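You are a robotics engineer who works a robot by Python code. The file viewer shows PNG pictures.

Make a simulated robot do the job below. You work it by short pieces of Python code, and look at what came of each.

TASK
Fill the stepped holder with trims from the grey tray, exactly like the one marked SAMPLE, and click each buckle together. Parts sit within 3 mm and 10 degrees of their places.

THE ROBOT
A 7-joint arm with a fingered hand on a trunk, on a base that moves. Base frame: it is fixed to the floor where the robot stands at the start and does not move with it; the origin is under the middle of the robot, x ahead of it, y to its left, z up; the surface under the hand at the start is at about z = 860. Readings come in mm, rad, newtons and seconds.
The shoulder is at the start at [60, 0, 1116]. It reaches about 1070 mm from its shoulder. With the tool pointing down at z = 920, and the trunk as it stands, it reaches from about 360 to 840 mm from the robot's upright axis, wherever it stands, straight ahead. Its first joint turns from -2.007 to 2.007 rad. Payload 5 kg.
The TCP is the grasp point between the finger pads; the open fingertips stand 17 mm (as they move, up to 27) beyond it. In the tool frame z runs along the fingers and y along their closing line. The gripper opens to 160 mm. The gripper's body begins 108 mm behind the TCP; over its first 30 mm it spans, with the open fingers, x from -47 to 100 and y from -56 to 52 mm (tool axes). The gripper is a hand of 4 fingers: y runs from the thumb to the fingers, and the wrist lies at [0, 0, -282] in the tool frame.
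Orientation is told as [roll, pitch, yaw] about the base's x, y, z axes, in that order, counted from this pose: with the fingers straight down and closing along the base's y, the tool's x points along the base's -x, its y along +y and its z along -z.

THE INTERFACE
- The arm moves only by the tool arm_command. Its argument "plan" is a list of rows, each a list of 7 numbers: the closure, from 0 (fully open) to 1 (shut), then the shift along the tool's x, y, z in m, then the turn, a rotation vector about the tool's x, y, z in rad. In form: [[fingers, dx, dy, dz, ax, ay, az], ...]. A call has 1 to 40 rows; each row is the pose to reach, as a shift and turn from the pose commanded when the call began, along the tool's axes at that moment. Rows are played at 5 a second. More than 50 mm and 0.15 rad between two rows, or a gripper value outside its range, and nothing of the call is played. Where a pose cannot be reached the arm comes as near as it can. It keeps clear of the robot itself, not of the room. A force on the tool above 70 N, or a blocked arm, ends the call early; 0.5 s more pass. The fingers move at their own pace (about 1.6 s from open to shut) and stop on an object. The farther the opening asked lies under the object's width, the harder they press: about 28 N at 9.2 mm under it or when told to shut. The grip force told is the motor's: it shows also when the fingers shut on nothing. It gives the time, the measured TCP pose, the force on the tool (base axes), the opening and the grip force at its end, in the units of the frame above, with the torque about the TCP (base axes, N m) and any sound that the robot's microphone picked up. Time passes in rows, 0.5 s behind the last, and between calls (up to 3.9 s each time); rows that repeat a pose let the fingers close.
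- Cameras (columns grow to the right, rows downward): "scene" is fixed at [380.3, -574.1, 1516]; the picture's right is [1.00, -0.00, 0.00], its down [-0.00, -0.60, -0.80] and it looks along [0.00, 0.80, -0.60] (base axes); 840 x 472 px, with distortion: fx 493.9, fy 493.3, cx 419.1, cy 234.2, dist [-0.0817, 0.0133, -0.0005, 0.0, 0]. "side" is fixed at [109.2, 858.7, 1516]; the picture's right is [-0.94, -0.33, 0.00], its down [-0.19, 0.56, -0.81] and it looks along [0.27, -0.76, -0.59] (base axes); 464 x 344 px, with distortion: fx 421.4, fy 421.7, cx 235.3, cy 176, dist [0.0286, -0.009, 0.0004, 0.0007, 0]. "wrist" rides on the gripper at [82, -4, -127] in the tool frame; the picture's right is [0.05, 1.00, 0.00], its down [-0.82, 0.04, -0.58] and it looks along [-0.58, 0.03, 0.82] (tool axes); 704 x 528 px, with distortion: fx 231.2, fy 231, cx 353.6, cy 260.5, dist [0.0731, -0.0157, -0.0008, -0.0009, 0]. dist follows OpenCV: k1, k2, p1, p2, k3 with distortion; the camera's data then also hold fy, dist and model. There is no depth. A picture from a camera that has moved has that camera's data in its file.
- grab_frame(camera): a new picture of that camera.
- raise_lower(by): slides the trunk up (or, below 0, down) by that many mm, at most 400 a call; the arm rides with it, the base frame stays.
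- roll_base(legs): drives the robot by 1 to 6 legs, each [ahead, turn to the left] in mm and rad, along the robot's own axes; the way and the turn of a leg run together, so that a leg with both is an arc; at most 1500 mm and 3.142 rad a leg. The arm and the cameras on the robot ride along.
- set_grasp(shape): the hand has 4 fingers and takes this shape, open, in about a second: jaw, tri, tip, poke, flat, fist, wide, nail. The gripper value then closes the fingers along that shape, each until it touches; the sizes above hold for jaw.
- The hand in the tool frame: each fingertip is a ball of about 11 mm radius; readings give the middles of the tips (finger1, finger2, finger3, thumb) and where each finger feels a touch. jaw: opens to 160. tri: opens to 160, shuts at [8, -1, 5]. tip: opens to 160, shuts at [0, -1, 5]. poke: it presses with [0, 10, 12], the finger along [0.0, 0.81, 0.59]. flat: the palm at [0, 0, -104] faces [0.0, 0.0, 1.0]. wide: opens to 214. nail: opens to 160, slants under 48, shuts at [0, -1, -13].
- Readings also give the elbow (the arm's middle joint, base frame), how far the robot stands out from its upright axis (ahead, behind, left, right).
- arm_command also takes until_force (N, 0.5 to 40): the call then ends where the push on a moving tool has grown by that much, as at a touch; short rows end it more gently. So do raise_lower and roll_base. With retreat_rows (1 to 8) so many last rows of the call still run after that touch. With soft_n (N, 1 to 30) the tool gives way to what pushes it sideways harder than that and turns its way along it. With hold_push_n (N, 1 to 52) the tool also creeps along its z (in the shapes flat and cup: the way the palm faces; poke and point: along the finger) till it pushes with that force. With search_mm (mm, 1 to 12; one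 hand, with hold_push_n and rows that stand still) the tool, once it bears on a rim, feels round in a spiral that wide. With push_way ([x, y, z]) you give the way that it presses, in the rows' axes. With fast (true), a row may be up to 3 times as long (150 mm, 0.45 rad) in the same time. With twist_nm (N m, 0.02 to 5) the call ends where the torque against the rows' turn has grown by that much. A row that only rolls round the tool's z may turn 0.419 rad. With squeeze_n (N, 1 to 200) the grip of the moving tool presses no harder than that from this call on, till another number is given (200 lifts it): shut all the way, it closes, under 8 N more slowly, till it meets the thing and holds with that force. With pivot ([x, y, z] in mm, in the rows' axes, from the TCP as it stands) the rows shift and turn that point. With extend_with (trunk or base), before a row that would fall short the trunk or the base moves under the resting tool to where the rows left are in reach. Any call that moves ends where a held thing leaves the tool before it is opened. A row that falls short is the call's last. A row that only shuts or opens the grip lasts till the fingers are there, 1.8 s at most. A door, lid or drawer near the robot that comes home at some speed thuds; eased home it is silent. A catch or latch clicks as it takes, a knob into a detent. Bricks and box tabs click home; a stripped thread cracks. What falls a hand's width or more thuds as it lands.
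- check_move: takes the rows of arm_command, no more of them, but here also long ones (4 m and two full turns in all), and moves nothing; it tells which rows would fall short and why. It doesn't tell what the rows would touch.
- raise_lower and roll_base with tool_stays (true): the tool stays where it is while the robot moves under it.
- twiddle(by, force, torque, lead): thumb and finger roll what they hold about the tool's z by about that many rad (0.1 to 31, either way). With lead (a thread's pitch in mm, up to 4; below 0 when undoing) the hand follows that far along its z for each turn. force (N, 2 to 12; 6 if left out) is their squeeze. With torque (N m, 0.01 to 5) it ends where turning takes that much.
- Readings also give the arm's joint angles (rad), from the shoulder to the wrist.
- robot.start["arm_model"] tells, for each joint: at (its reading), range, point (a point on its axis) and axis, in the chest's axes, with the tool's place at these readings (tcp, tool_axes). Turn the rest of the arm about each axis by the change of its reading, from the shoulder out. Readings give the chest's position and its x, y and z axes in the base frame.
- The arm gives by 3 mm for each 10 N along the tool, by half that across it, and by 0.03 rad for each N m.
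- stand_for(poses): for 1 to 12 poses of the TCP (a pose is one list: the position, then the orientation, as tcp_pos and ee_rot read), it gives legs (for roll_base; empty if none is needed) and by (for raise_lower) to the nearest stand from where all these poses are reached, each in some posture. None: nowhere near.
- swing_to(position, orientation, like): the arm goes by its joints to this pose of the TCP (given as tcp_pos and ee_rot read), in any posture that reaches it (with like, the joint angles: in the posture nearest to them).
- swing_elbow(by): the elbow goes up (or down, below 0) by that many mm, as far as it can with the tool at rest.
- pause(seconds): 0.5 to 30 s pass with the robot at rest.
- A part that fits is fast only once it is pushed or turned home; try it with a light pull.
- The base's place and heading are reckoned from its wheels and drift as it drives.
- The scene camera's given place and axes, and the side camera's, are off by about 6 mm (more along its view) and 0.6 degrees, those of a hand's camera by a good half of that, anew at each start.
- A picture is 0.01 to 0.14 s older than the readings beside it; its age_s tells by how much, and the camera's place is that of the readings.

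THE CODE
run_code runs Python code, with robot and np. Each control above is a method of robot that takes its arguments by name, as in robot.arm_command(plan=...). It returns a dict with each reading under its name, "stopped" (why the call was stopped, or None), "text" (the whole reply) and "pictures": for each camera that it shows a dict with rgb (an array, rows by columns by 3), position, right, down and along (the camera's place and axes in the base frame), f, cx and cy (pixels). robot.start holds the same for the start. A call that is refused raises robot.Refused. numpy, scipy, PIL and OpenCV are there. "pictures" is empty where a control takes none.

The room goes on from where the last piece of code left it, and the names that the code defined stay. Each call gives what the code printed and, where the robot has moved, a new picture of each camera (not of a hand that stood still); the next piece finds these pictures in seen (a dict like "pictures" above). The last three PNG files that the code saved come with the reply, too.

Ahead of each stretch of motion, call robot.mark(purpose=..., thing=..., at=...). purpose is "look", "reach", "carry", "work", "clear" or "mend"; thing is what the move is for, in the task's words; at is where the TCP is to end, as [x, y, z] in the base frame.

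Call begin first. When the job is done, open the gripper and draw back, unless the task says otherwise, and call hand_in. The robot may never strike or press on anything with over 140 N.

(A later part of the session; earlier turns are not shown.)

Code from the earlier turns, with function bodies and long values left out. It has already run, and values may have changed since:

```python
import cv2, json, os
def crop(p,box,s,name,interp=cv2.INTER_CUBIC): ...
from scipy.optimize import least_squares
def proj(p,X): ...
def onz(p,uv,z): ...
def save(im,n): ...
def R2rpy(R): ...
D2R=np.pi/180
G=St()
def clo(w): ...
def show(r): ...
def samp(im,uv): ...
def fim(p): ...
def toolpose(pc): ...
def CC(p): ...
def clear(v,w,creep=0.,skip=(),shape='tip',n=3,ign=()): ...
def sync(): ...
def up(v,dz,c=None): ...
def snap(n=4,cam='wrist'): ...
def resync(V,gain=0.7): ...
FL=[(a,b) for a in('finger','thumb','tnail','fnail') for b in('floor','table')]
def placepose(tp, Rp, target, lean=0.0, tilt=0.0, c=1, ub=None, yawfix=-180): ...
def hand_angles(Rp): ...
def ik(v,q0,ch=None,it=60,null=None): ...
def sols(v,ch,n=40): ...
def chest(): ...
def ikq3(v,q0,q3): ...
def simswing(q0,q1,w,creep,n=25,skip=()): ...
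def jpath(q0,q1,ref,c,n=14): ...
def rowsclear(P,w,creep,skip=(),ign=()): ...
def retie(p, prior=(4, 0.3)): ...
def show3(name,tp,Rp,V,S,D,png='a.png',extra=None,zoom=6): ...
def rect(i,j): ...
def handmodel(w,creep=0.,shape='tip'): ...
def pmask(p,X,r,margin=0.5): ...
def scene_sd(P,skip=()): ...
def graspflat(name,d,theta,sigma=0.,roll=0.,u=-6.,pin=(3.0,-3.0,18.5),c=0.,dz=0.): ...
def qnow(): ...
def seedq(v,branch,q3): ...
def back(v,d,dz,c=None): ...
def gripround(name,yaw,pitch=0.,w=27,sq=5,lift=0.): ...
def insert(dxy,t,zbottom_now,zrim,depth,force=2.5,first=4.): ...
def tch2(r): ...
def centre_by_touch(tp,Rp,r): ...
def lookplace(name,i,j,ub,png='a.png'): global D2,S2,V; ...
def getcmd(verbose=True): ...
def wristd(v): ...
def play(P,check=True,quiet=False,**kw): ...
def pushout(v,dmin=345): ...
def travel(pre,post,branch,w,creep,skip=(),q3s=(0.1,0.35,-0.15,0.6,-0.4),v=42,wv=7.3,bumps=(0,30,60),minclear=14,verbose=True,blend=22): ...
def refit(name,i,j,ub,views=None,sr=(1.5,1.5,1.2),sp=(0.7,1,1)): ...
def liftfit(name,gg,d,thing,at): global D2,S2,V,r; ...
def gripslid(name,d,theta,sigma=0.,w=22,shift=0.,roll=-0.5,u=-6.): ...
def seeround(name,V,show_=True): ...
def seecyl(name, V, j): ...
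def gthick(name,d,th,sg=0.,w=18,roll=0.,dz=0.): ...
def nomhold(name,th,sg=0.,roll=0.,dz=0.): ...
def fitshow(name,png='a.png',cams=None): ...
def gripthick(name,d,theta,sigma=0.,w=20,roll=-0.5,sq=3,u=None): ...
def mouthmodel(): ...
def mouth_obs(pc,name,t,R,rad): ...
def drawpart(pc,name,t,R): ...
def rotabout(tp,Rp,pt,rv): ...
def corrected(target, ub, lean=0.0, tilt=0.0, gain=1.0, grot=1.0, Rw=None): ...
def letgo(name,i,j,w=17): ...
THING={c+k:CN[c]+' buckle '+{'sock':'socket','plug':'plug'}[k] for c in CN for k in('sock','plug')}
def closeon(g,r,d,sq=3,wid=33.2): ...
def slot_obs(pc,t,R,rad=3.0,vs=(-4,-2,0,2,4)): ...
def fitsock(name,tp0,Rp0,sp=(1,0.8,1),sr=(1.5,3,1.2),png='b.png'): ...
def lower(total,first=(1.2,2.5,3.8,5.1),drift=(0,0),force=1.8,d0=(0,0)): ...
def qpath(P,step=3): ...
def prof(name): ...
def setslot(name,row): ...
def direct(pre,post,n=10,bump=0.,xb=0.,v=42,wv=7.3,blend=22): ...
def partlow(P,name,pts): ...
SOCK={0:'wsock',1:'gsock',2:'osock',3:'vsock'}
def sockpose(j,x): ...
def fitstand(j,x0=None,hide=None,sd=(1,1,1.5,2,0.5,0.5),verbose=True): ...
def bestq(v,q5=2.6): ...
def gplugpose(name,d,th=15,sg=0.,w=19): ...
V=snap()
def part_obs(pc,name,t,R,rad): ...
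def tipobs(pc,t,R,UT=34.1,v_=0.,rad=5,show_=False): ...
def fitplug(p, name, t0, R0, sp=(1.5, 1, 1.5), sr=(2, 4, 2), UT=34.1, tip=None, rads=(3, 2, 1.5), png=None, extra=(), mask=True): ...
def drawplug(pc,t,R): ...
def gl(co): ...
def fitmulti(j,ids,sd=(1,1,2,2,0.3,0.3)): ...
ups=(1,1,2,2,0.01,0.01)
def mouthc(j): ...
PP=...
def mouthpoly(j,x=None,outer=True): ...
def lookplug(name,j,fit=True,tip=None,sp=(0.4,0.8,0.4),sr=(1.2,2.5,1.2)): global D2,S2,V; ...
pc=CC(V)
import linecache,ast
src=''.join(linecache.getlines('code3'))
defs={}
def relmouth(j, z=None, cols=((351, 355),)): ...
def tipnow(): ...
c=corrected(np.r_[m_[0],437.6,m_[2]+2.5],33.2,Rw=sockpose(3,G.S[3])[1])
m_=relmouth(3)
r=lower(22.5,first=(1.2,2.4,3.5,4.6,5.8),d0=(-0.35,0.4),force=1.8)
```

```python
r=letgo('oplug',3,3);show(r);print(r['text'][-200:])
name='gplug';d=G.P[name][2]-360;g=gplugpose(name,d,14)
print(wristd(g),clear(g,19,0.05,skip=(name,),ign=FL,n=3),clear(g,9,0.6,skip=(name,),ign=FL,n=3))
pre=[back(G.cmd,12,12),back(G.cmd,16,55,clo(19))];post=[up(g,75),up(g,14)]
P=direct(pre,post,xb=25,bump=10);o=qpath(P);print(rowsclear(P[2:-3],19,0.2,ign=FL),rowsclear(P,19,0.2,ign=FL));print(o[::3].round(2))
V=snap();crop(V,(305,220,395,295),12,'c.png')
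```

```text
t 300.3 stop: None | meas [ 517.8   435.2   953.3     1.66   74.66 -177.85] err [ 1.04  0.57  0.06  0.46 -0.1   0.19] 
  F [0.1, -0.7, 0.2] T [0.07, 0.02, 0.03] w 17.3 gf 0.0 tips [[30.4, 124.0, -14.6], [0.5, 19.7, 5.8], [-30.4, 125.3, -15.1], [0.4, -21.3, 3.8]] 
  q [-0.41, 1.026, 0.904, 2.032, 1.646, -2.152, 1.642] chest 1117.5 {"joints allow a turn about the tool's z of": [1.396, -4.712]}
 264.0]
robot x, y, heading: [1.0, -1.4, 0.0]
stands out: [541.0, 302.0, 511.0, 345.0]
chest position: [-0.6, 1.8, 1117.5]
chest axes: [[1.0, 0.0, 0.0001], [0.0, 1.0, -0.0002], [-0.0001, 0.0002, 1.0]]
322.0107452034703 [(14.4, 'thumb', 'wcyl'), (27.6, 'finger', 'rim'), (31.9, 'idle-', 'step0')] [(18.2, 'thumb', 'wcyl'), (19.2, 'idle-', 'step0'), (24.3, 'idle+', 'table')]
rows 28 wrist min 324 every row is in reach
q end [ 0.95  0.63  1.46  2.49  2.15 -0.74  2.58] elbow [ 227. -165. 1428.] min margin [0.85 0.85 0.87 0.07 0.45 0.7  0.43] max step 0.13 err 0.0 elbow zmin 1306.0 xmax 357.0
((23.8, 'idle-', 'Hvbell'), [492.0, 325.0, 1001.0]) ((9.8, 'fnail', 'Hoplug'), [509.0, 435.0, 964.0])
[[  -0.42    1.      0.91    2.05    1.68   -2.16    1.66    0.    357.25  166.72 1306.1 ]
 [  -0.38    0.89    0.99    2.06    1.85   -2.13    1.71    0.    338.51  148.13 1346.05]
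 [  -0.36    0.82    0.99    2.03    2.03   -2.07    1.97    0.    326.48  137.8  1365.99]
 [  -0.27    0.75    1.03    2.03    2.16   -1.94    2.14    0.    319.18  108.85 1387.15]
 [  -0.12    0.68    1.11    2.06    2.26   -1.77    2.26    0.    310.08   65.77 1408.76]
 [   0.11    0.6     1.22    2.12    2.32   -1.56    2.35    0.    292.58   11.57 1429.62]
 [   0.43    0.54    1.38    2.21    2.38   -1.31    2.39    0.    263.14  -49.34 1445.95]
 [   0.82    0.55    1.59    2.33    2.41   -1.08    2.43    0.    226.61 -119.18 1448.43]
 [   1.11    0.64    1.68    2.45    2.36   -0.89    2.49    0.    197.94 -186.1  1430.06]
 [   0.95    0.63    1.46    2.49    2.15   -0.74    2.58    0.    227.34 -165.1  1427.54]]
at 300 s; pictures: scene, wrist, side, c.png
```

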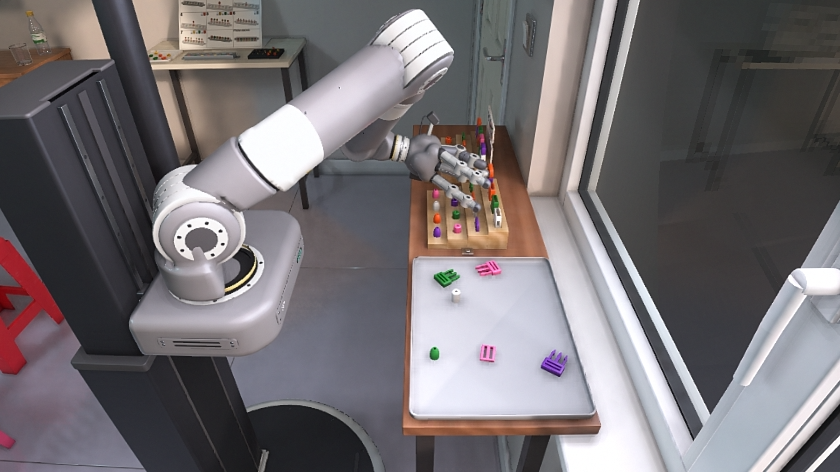

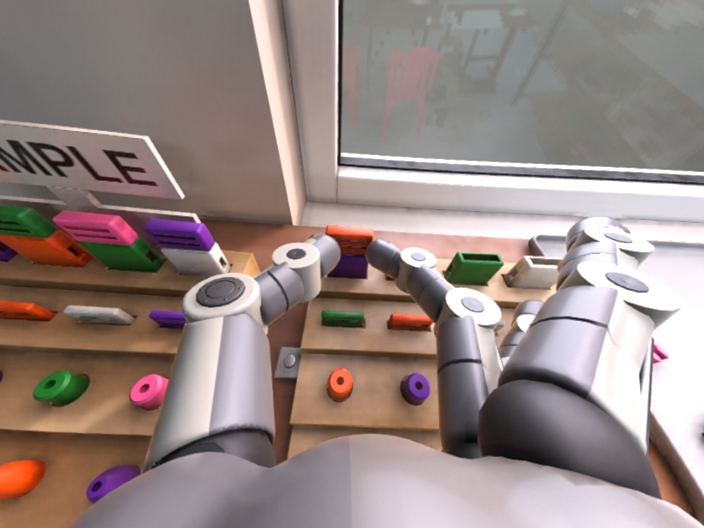

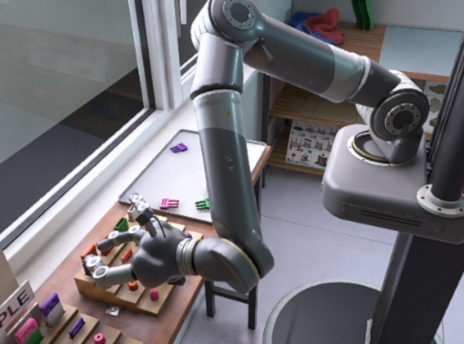

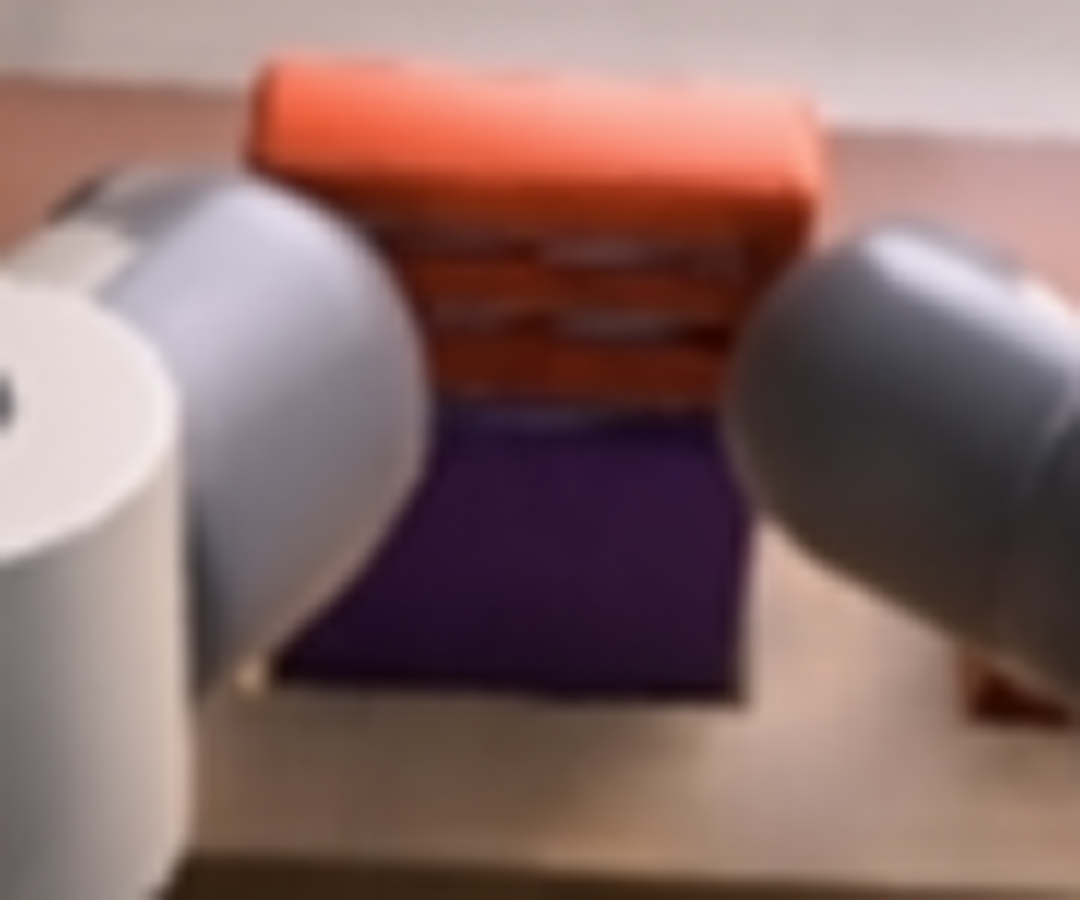

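```python
robot.mark(purpose='reach',thing=THING[name],at=[float(x) for x in g[:3]])
r=play(P)
V=snap();S2=snap(4,'scene');D2=snap(4,'side');print(resync(V));v=fitshow(name)
crop(D2,(70,195,160,290),10,'b.png')
```

```text
t 306.2 stop: None | meas [ 417.8   145.3   903.8    -0.46  -13.81 -325.51] err [ 0.29 -0.85  0.75  0.04  0.19  0.01] 
  F [-0.2, 0.4, 0.0] T [0.01, 0.0, 0.01] w 19.2 gf 0.1 tips [[30.4, 124.0, -14.6], [0.0, 20.7, 6.0], [-30.4, 125.3, -15.1], [0.4, -22.3, 4.6]] 
  q [0.956, 0.656, 1.475, 2.485, 2.152, -0.777, 2.588] chest 1117.3 {"joints allow a turn about the tool's z of": [1.222, -6.283]}
[ 0.43 -0.29  0.55]
gplug was [422.81 145.6   34.48] fit [421.09 145.14  34.24  -0.  ] n [87] med 0.33438801780547156
at 306 s; pictures: scene, wrist, side, a.png, b.png
```

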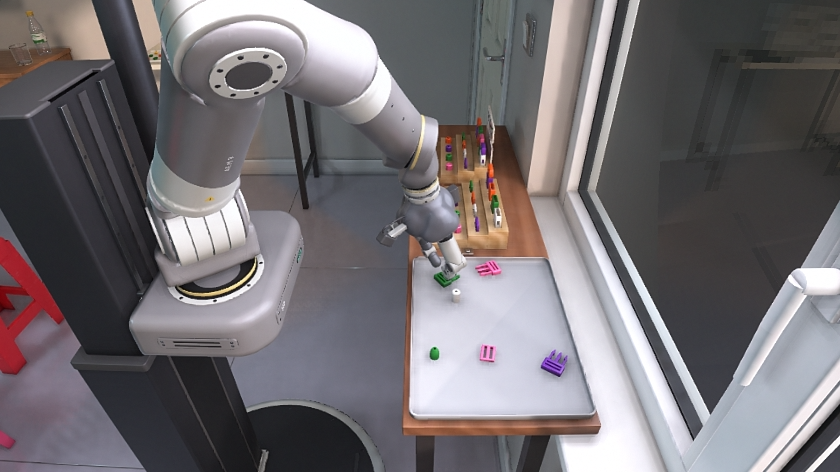

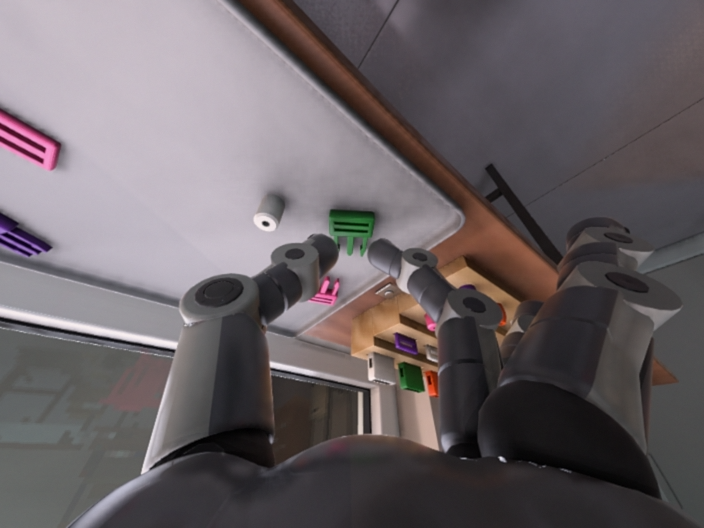

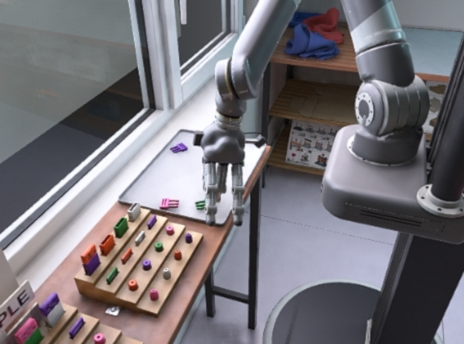

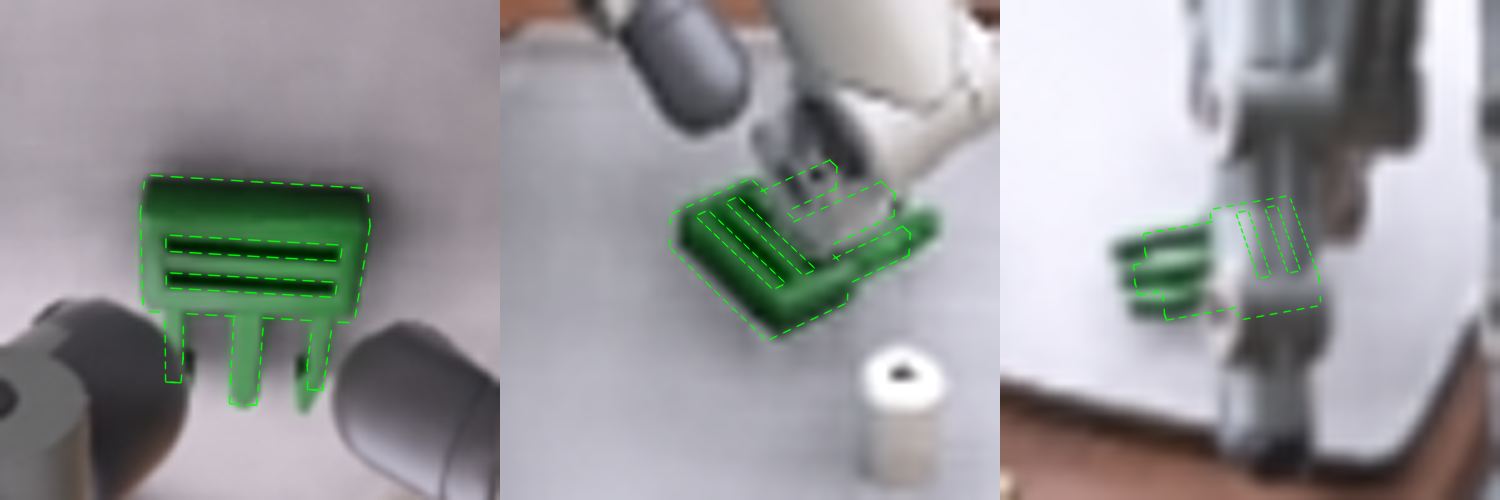

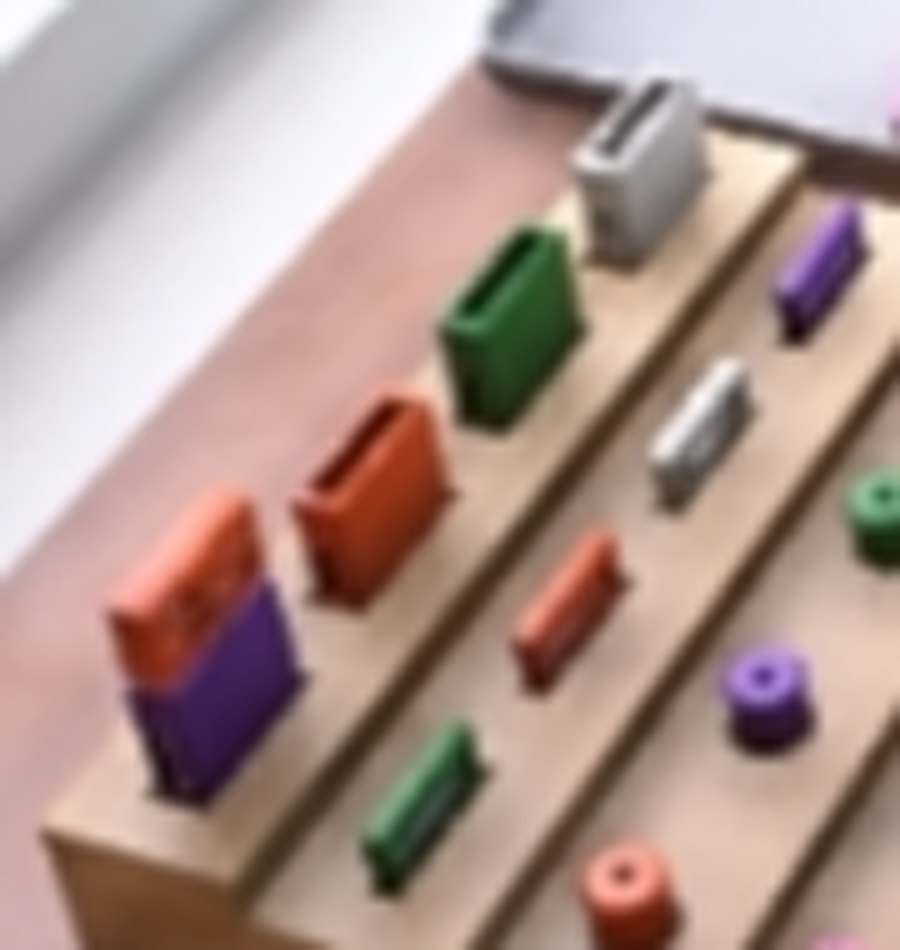

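```python
def plugheld(name):
    # refine the pose in the hand from the wrist picture after the lift
    _,tp,Rp=G.held;pc=CC(V);t,R=toolpose(pc)
    tb,Rb=fitplug(V,name,t+R@tp,R@Rp,sp=(1,1,1),UT=32.7,png='b.png');e=tb-pc['position'];e/=np.linalg.norm(e)
    G.held=(name,R.T@(tb+0.5*e-t),R.T@Rb);G.lift=V;print('held',G.held[1],hand_angles(G.held[2]))
    for k in(1,3): print('ball in part',G.held[2].T@(np.array(V['r']['fingertips'][k])-G.held[1]))
G.P['gplug']=np.array([421.3,145.2,34.3]);d=34.3-360
g,r=gripthick('gplug',d,14,w=18.5,u=-2.0)
gg=closeon(g,r,d)
if gg is not None and liftfit('gplug',gg,d,THING['gplug'],[519,382,953]): plugheld('gplug')
```

```text
t 308.6 stop: stopped in row 9: the force on the tool changed by as much as was asked; the commanded pose now lies on the row's line, as far along as the tool got | meas [ 417.8   146.    888.1    -0.74  -13.98 -325.45] err [ 0.    0.    0.   -0.24  0.02  0.25] 
  F [0.2, -0.2, 1.9] T [-0.05, -0.04, -0.02] w 18.5 gf 0.0 tips [[30.4, 124.0, -14.6], [0.0, 20.7, 6.0], [-30.4, 125.3, -15.1], [0.4, -22.3, 4.6]] 
  q [0.899, 0.653, 1.403, 2.496, 2.077, -0.737, 2.632] chest 1117.3 {'touch': [None, None, None, [3.3, -20.1, 14.3]], "joints allow a turn about the tool's z of": [1.222, -6.283], 'stopped in row 9': "the force on the tool changed by as much as was asked; the commanded pose now lies on the row's line, as far along as the tool got"}
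planned z 889.0455962860739 touch [None, None, None, [3.3, -20.1, 14.3]]
t 309.6 stop: None | meas [ 417.3   146.3   891.1    -0.52  -14.09 -325.34] err [ 0.89  0.25  2.13 -0.02 -0.09  0.36] 
  F [0.1, -0.6, 2.7] T [0.04, 0.03, -0.01] w 8.3 gf 2.8 tips [[30.6, 123.3, -12.7], [-0.1, 16.5, 6.8], [-29.0, 122.3, -12.3], [0.1, -17.4, 5.0]] 
  q [0.906, 0.653, 1.41, 2.494, 2.084, -0.738, 2.628] chest 1117.3 {'touch': [None, [2.3, 14.4, 15.5], None, [-0.5, -19.1, 18.6]], "joints allow a turn about the tool's z of": [1.222, -6.283]}
t 311.2 stop: None | meas [ 418.6   144.9   920.5    -0.63  -14.09 -325.34] err [ 2.19 -1.15  1.53 -0.13 -0.09  0.36] 
  F [-0.1, 0.2, -0.4] T [0.05, 0.02, 0.02] w 8.4 gf 2.6 tips [[30.3, 111.3, -3.9], [-0.1, 16.5, 6.8], [-29.5, 110.5, -3.9], [0.1, -17.3, 3.8]] 
  q [1.011, 0.637, 1.545, 2.478, 2.232, -0.799, 2.536] chest 1117.3 {'touch': [None, [0.7, 14.6, 18.3], None, [1.0, -19.4, 19.4]], "joints allow a turn about the tool's z of": [1.222, -6.283]}
[ 1.53 -2.38 20.86] [ -0.5 -14.    0. ]
in-hand change [ 0.01 -0.5  -0.23 -0.45  3.95  0.08] sd [0.55 0.13 0.56 0.86 1.19 0.47] n [52, 26, 5] cam off [ 0.03 -0.41 -0.6  -0.22  0.27 -0.52]
[ 1.58 -2.88 21.1 ] [ -0.02 -17.95  -0.22]
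touch in part [ 0.04 17.48  2.93]
touch in part [ -0.04 -16.52   1.8 ]
plug change [-0.03 -0.01  0.32 -0.65 -2.91 -0.19] sd [0.59 0.13 0.53 0.89 0.45 0.45] n 52 tip [347.6  269.41] res -0.1274696289663255
held [ 1.25 -2.88 21.22] [  0.64 -15.04  -0.21]
ball in part [-2.42 19.22 14.48]
ball in part [ -3.42 -14.61  16.96]
at 311 s; pictures: scene, wrist, side, a.png, b.png
```

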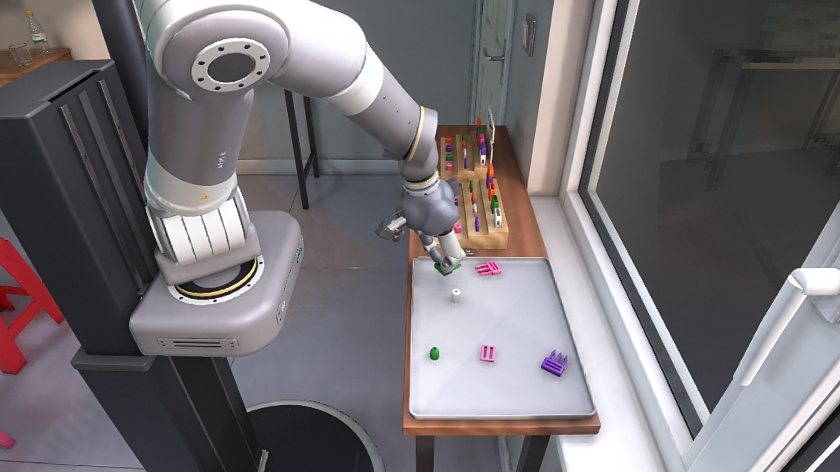

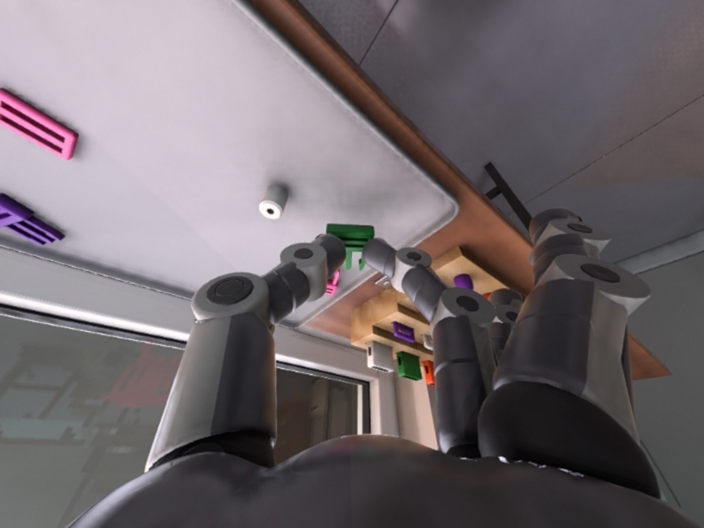

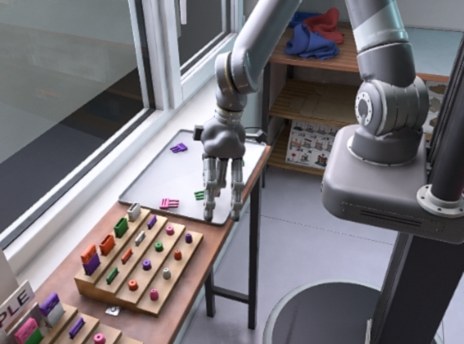

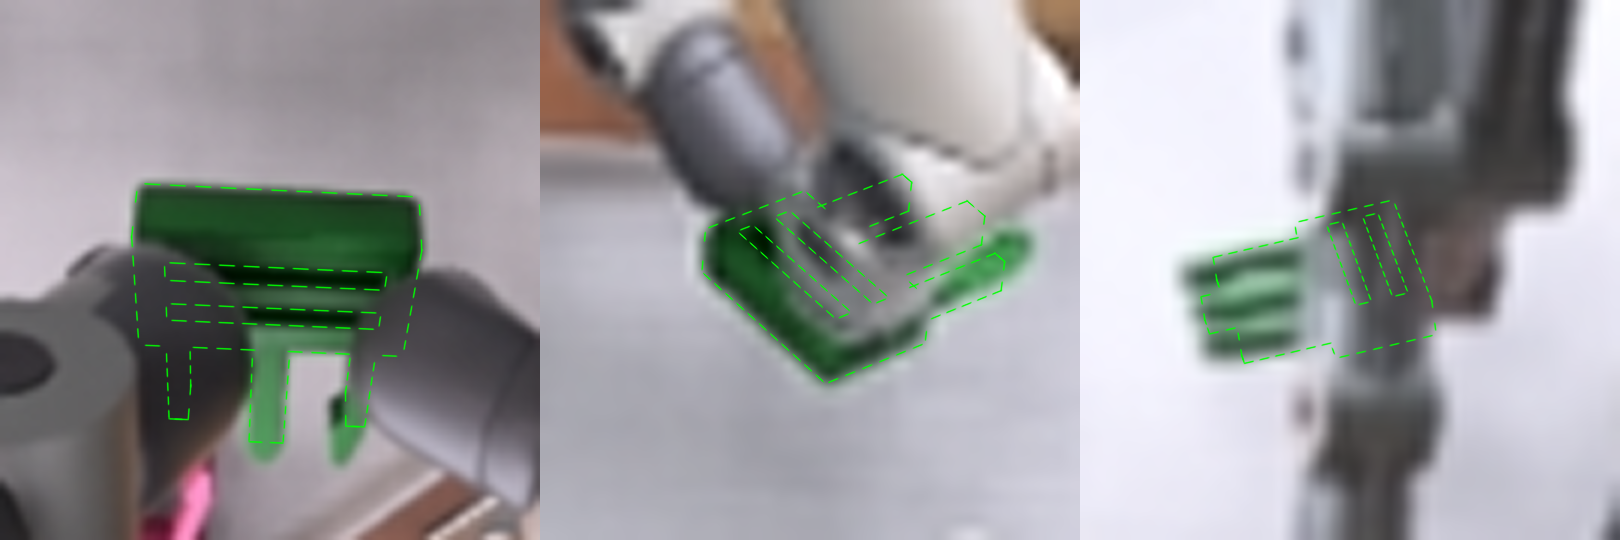

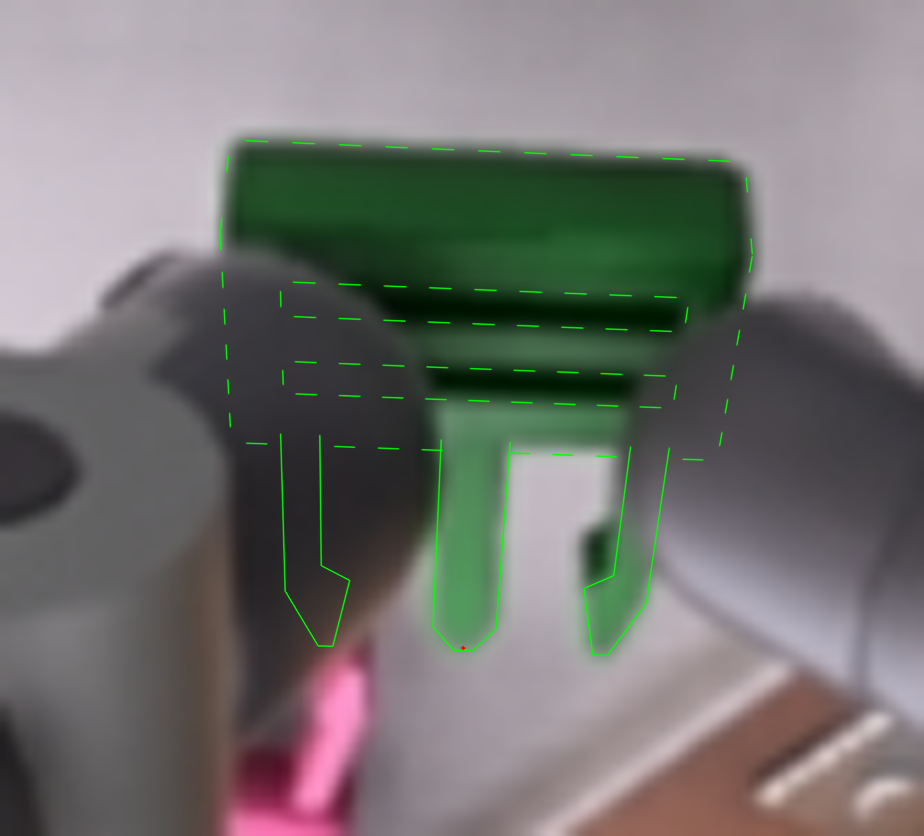

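```python
zs=(1,1,0.01,2,0.01,0.01)
def fitmulti2(j,ids):
    name=SOCK[j];x=np.array([0,0,-1.41,0,0,0.]);x0=x.copy();ps_=[G.views[i] for i in ids];cs=[CC(p) for p in ps_]
    for rd in(3,2,1.5):
        ob=[]
        for p,pc in zip(ps_,cs):
            t,R=sockpose(j,x);X,uv,n=mouth_obs(pc,name,t,R,rd);ok=~pmask(p,X@R.T+t,p['r']);ob.append((pc,X[ok],uv[ok],n[ok]))
        f=lambda x:np.concatenate([((proj(pc,X@sockpose(j,x)[1].T+sockpose(j,x)[0])-uv)*n).sum(1)/0.35 for pc,X,uv,n in ob]+[(x-x0)/zs])
        x=least_squares(f,x,loss='cauchy',f_scale=1.5).x
    print(name,x);return x
G.S[2]=fitmulti2(2,[71]);G.S[1]=fitmulti2(1,[62,65,68,70,71]);G.S[0]=fitmulti2(0,[68,69,70,71])
def plugcarry(name,j,first,xb=0,bump=35,bias=(-1.2,0.6)):
    _,tp,Rp=G.held;p=placepose(tp,Rp,mouthc(j)+[bias[0],bias[1],5.5],ub=33.2)
    Rw=sockpose(j,G.S[j])[1];R_=Rw@Rp.T;p[:3]=mouthc(j)+[bias[0],bias[1],5.5]-R_@(tp+Rp@[33.2,0,0]);e=R2rpy(R_)/D2R;e[2]+=360*np.round((-180-e[2])/360);p[3:6]=e
    P=direct(first,[up(p,42),p],bump=bump,xb=xb,v=40,wv=7);o=qpath(P);c1,c2=rowsclear(P,9,0.6),partlow(P[:-3],name,PP);print(p,c1,c2,'at depth',clear(up(p,-24),9,0.6,n=3))
    return P,o[:,7].max()<0.01 and c1[0][0]>8 and c2[0]>15
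P,ok=plugcarry('gplug',2,[up(G.cmd,50)],xb=20,bump=30)
if ok:
    r=play(P);bt=lookplug('gplug',2,fit=False);m_=relmouth(2);print('diff',m_-tipnow())
    def cmp():
        ims=[cv2.resize(p_['rgb'][218:285,318:382],None,fx=12,fy=12,interpolation=cv2.INTER_CUBIC) for p_ in(G.lift,V)]
        for im in ims:
            for y in range(220,285,5): cv2.line(im,(0,int((y-218+0.5)*12)),(767,int((y-218+0.5)*12)),(0,255,255),1);cv2.putText(im,str(y),(2,int((y-218+0.5)*12)-2),0,0.4,(0,0,255),1)
        save(np.hstack(ims),'b.png')
    cmp()
```

```text
osock [-0.75  0.15 -1.41 -0.15  0.    0.  ]
gsock [ 0.2  -0.08 -1.41  0.43  0.   -0.  ]
wsock [-0.71 -0.11 -1.41  0.04  0.    0.  ]
rows 28 wrist min 330 every row is in reach
q end [-0.32  0.92  0.93  2.17  1.68 -2.14  1.69] elbow [ 357.  132. 1332.] min margin [0.83 0.79 0.83 0.09 0.39 0.72 0.48] max step 0.12 err 0.0 elbow zmin 1332.0 xmax 357.0
[ 518.36  383.97  979.03   -0.18   74.96 -181.07    1.  ] ((19.4, 'thumb', 'Hoplug'), [518.0, 384.0, 979.0]) (37.8, 'Hoplug', [518.0, 381.0, 1022.0]) at depth [(5.7, 'idle-', 'Hvslid'), (6.3, 'tnail', 'Hosock'), (11.5, 'thumb', 'Hoplug')]
t 317.3 stop: None | meas [ 518.8   383.2   978.8    -0.46   74.89 -181.24] err [ 0.44 -0.77 -0.23 -0.28 -0.07 -0.17] 
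  F [0.1, -0.2, -0.4] T [-0.01, 0.01, 0.05] w 8.4 gf 3.4 tips [[30.3, 111.3, -3.9], [-0.1, 16.5, 6.8], [-29.5, 110.5, -3.9], [0.1, -17.3, 3.8]] 
  q [-0.309, 0.932, 0.937, 2.168, 1.674, -2.15, 1.689] chest 1118.1 {'touch': [None, [1.3, 13.8, 19.0], None, [0.9, -19.9, 19.6]], "joints allow a turn about the tool's z of": [1.222, -4.887]}
view fit [ 1.06 -0.12  0.73  0.   -0.04 -0.02] n 32 med 0.06 tool [519.74 383.71 979.5 ] [ -0.7   74.84 178.47] minus cmd [ 1.38 -0.25  0.47]
tip [540.52 386.37 941.97] mouth [540.42 385.92 936.04] diff [-0.1  -0.45 -5.93] rot [0.14 0.11 0.05]
mouth in this view [540.93 385.92 936.04] thickness [np.float64(6.74), np.float64(6.71), np.float64(6.78)]
diff [ 0.41 -0.46 -5.93]
at 317 s; pictures: scene, wrist, side, a.png, c.png, b.png
```

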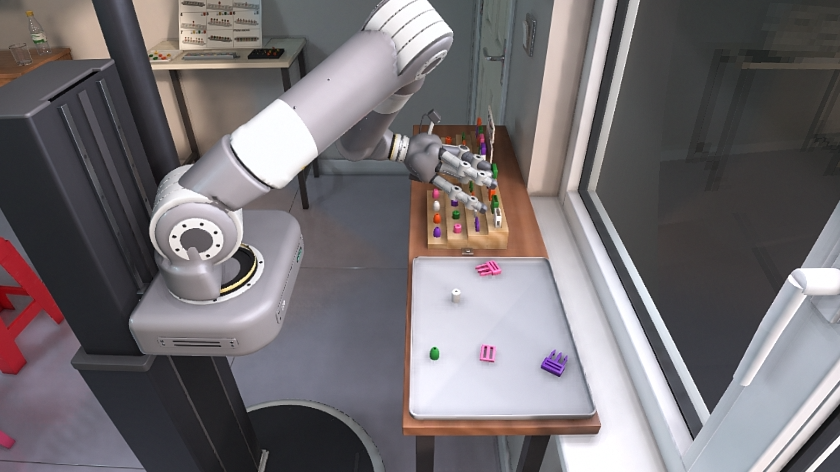

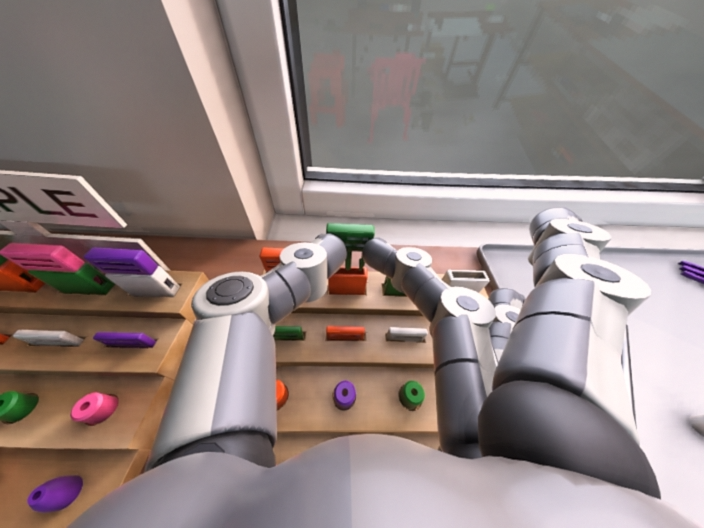

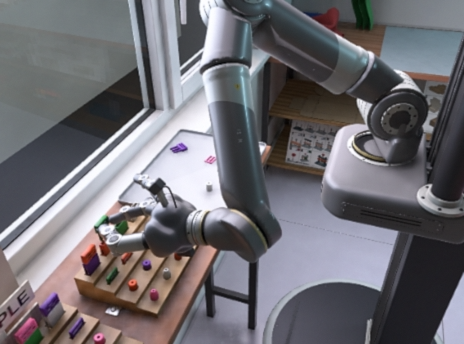

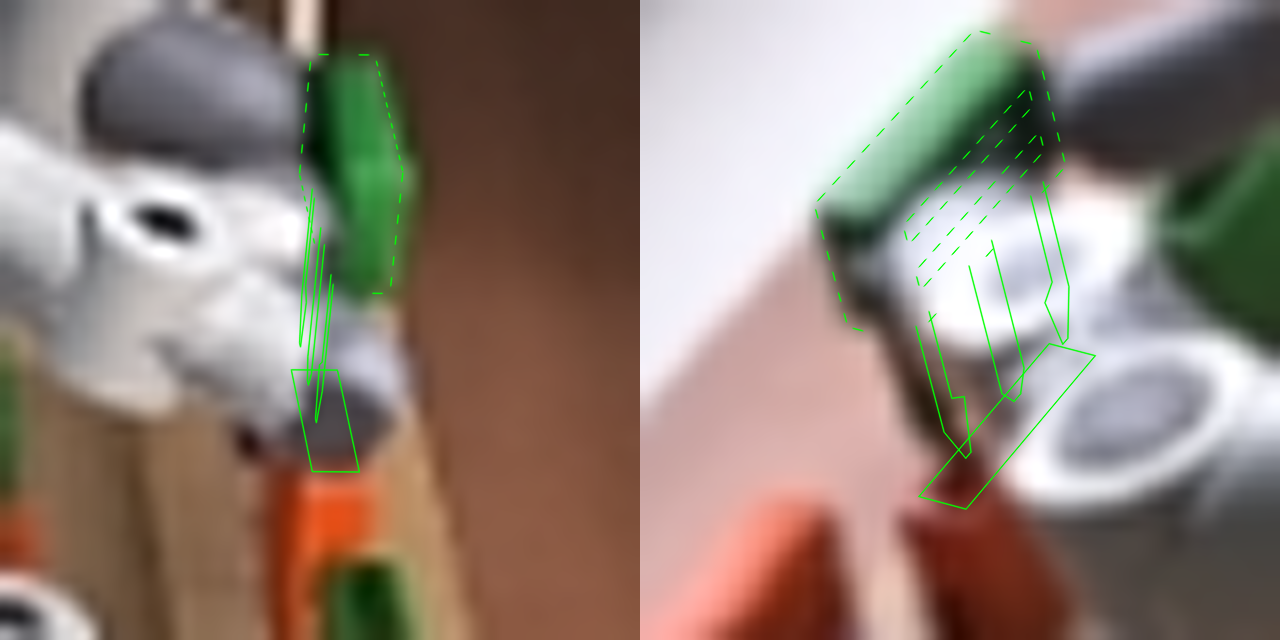

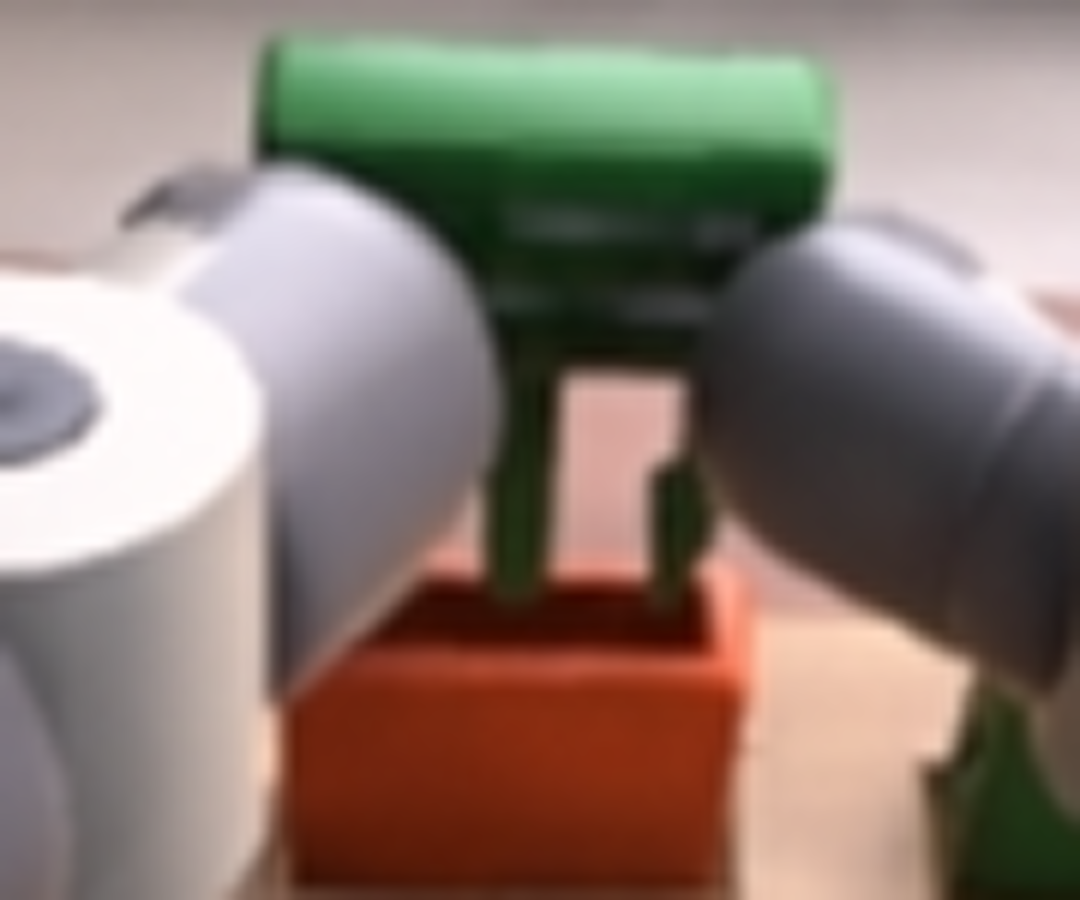

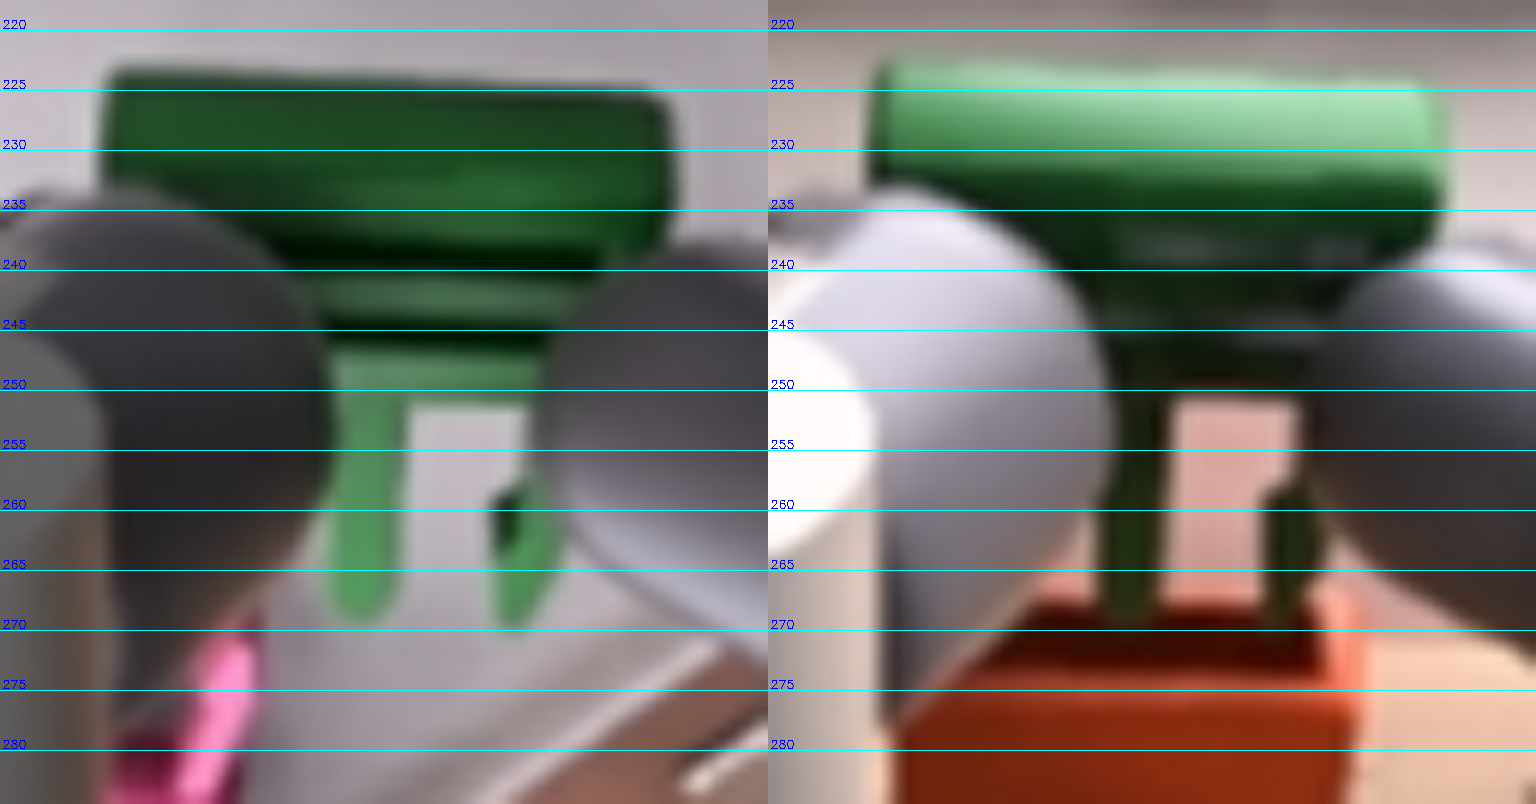

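```python
r=lower(22,first=(1.5,3.2,4.7,5.9,7.1,8.3),d0=(0.15,-0.4),force=1.8)
bt=lookplug('gplug',2,fit=False)
```

```text
t 320.3 stop: None | meas [ 519.7   384.8   957.7    -0.52   74.83 -181.29] err [ 1.19  1.23  0.67 -0.34 -0.13 -0.22] 
  F [0.8, 0.6, -0.2] T [0.01, -0.01, 0.0] w 8.4 gf 3.5 tips [[30.3, 111.3, -3.9], [-0.1, 16.5, 6.8], [-29.5, 110.5, -3.9], [0.1, -17.3, 3.8]] 
  q [-0.342, 0.969, 0.887, 2.154, 1.656, -2.155, 1.728] chest 1118.1 {'touch': [None, [0.2, 14.5, 18.8], None, [0.6, -19.9, 19.3]], "joints allow a turn about the tool's z of": [1.222, -4.712]}
went 21.09999999999991
view fit [ 0.58 -1.42  0.25 -0.01 -0.02 -0.05] n 30 med 0.06 tool [520.2  383.4  957.74] [ -0.48  74.87 178.68] minus cmd [ 1.68 -0.17  0.71]
tip [540.99 386.02 920.22] mouth [540.42 385.92 936.04] diff [-0.57 -0.1  15.82] rot [0.08 0.09 0.05]
at 320 s; pictures: scene, wrist, side, a.png, c.png
```

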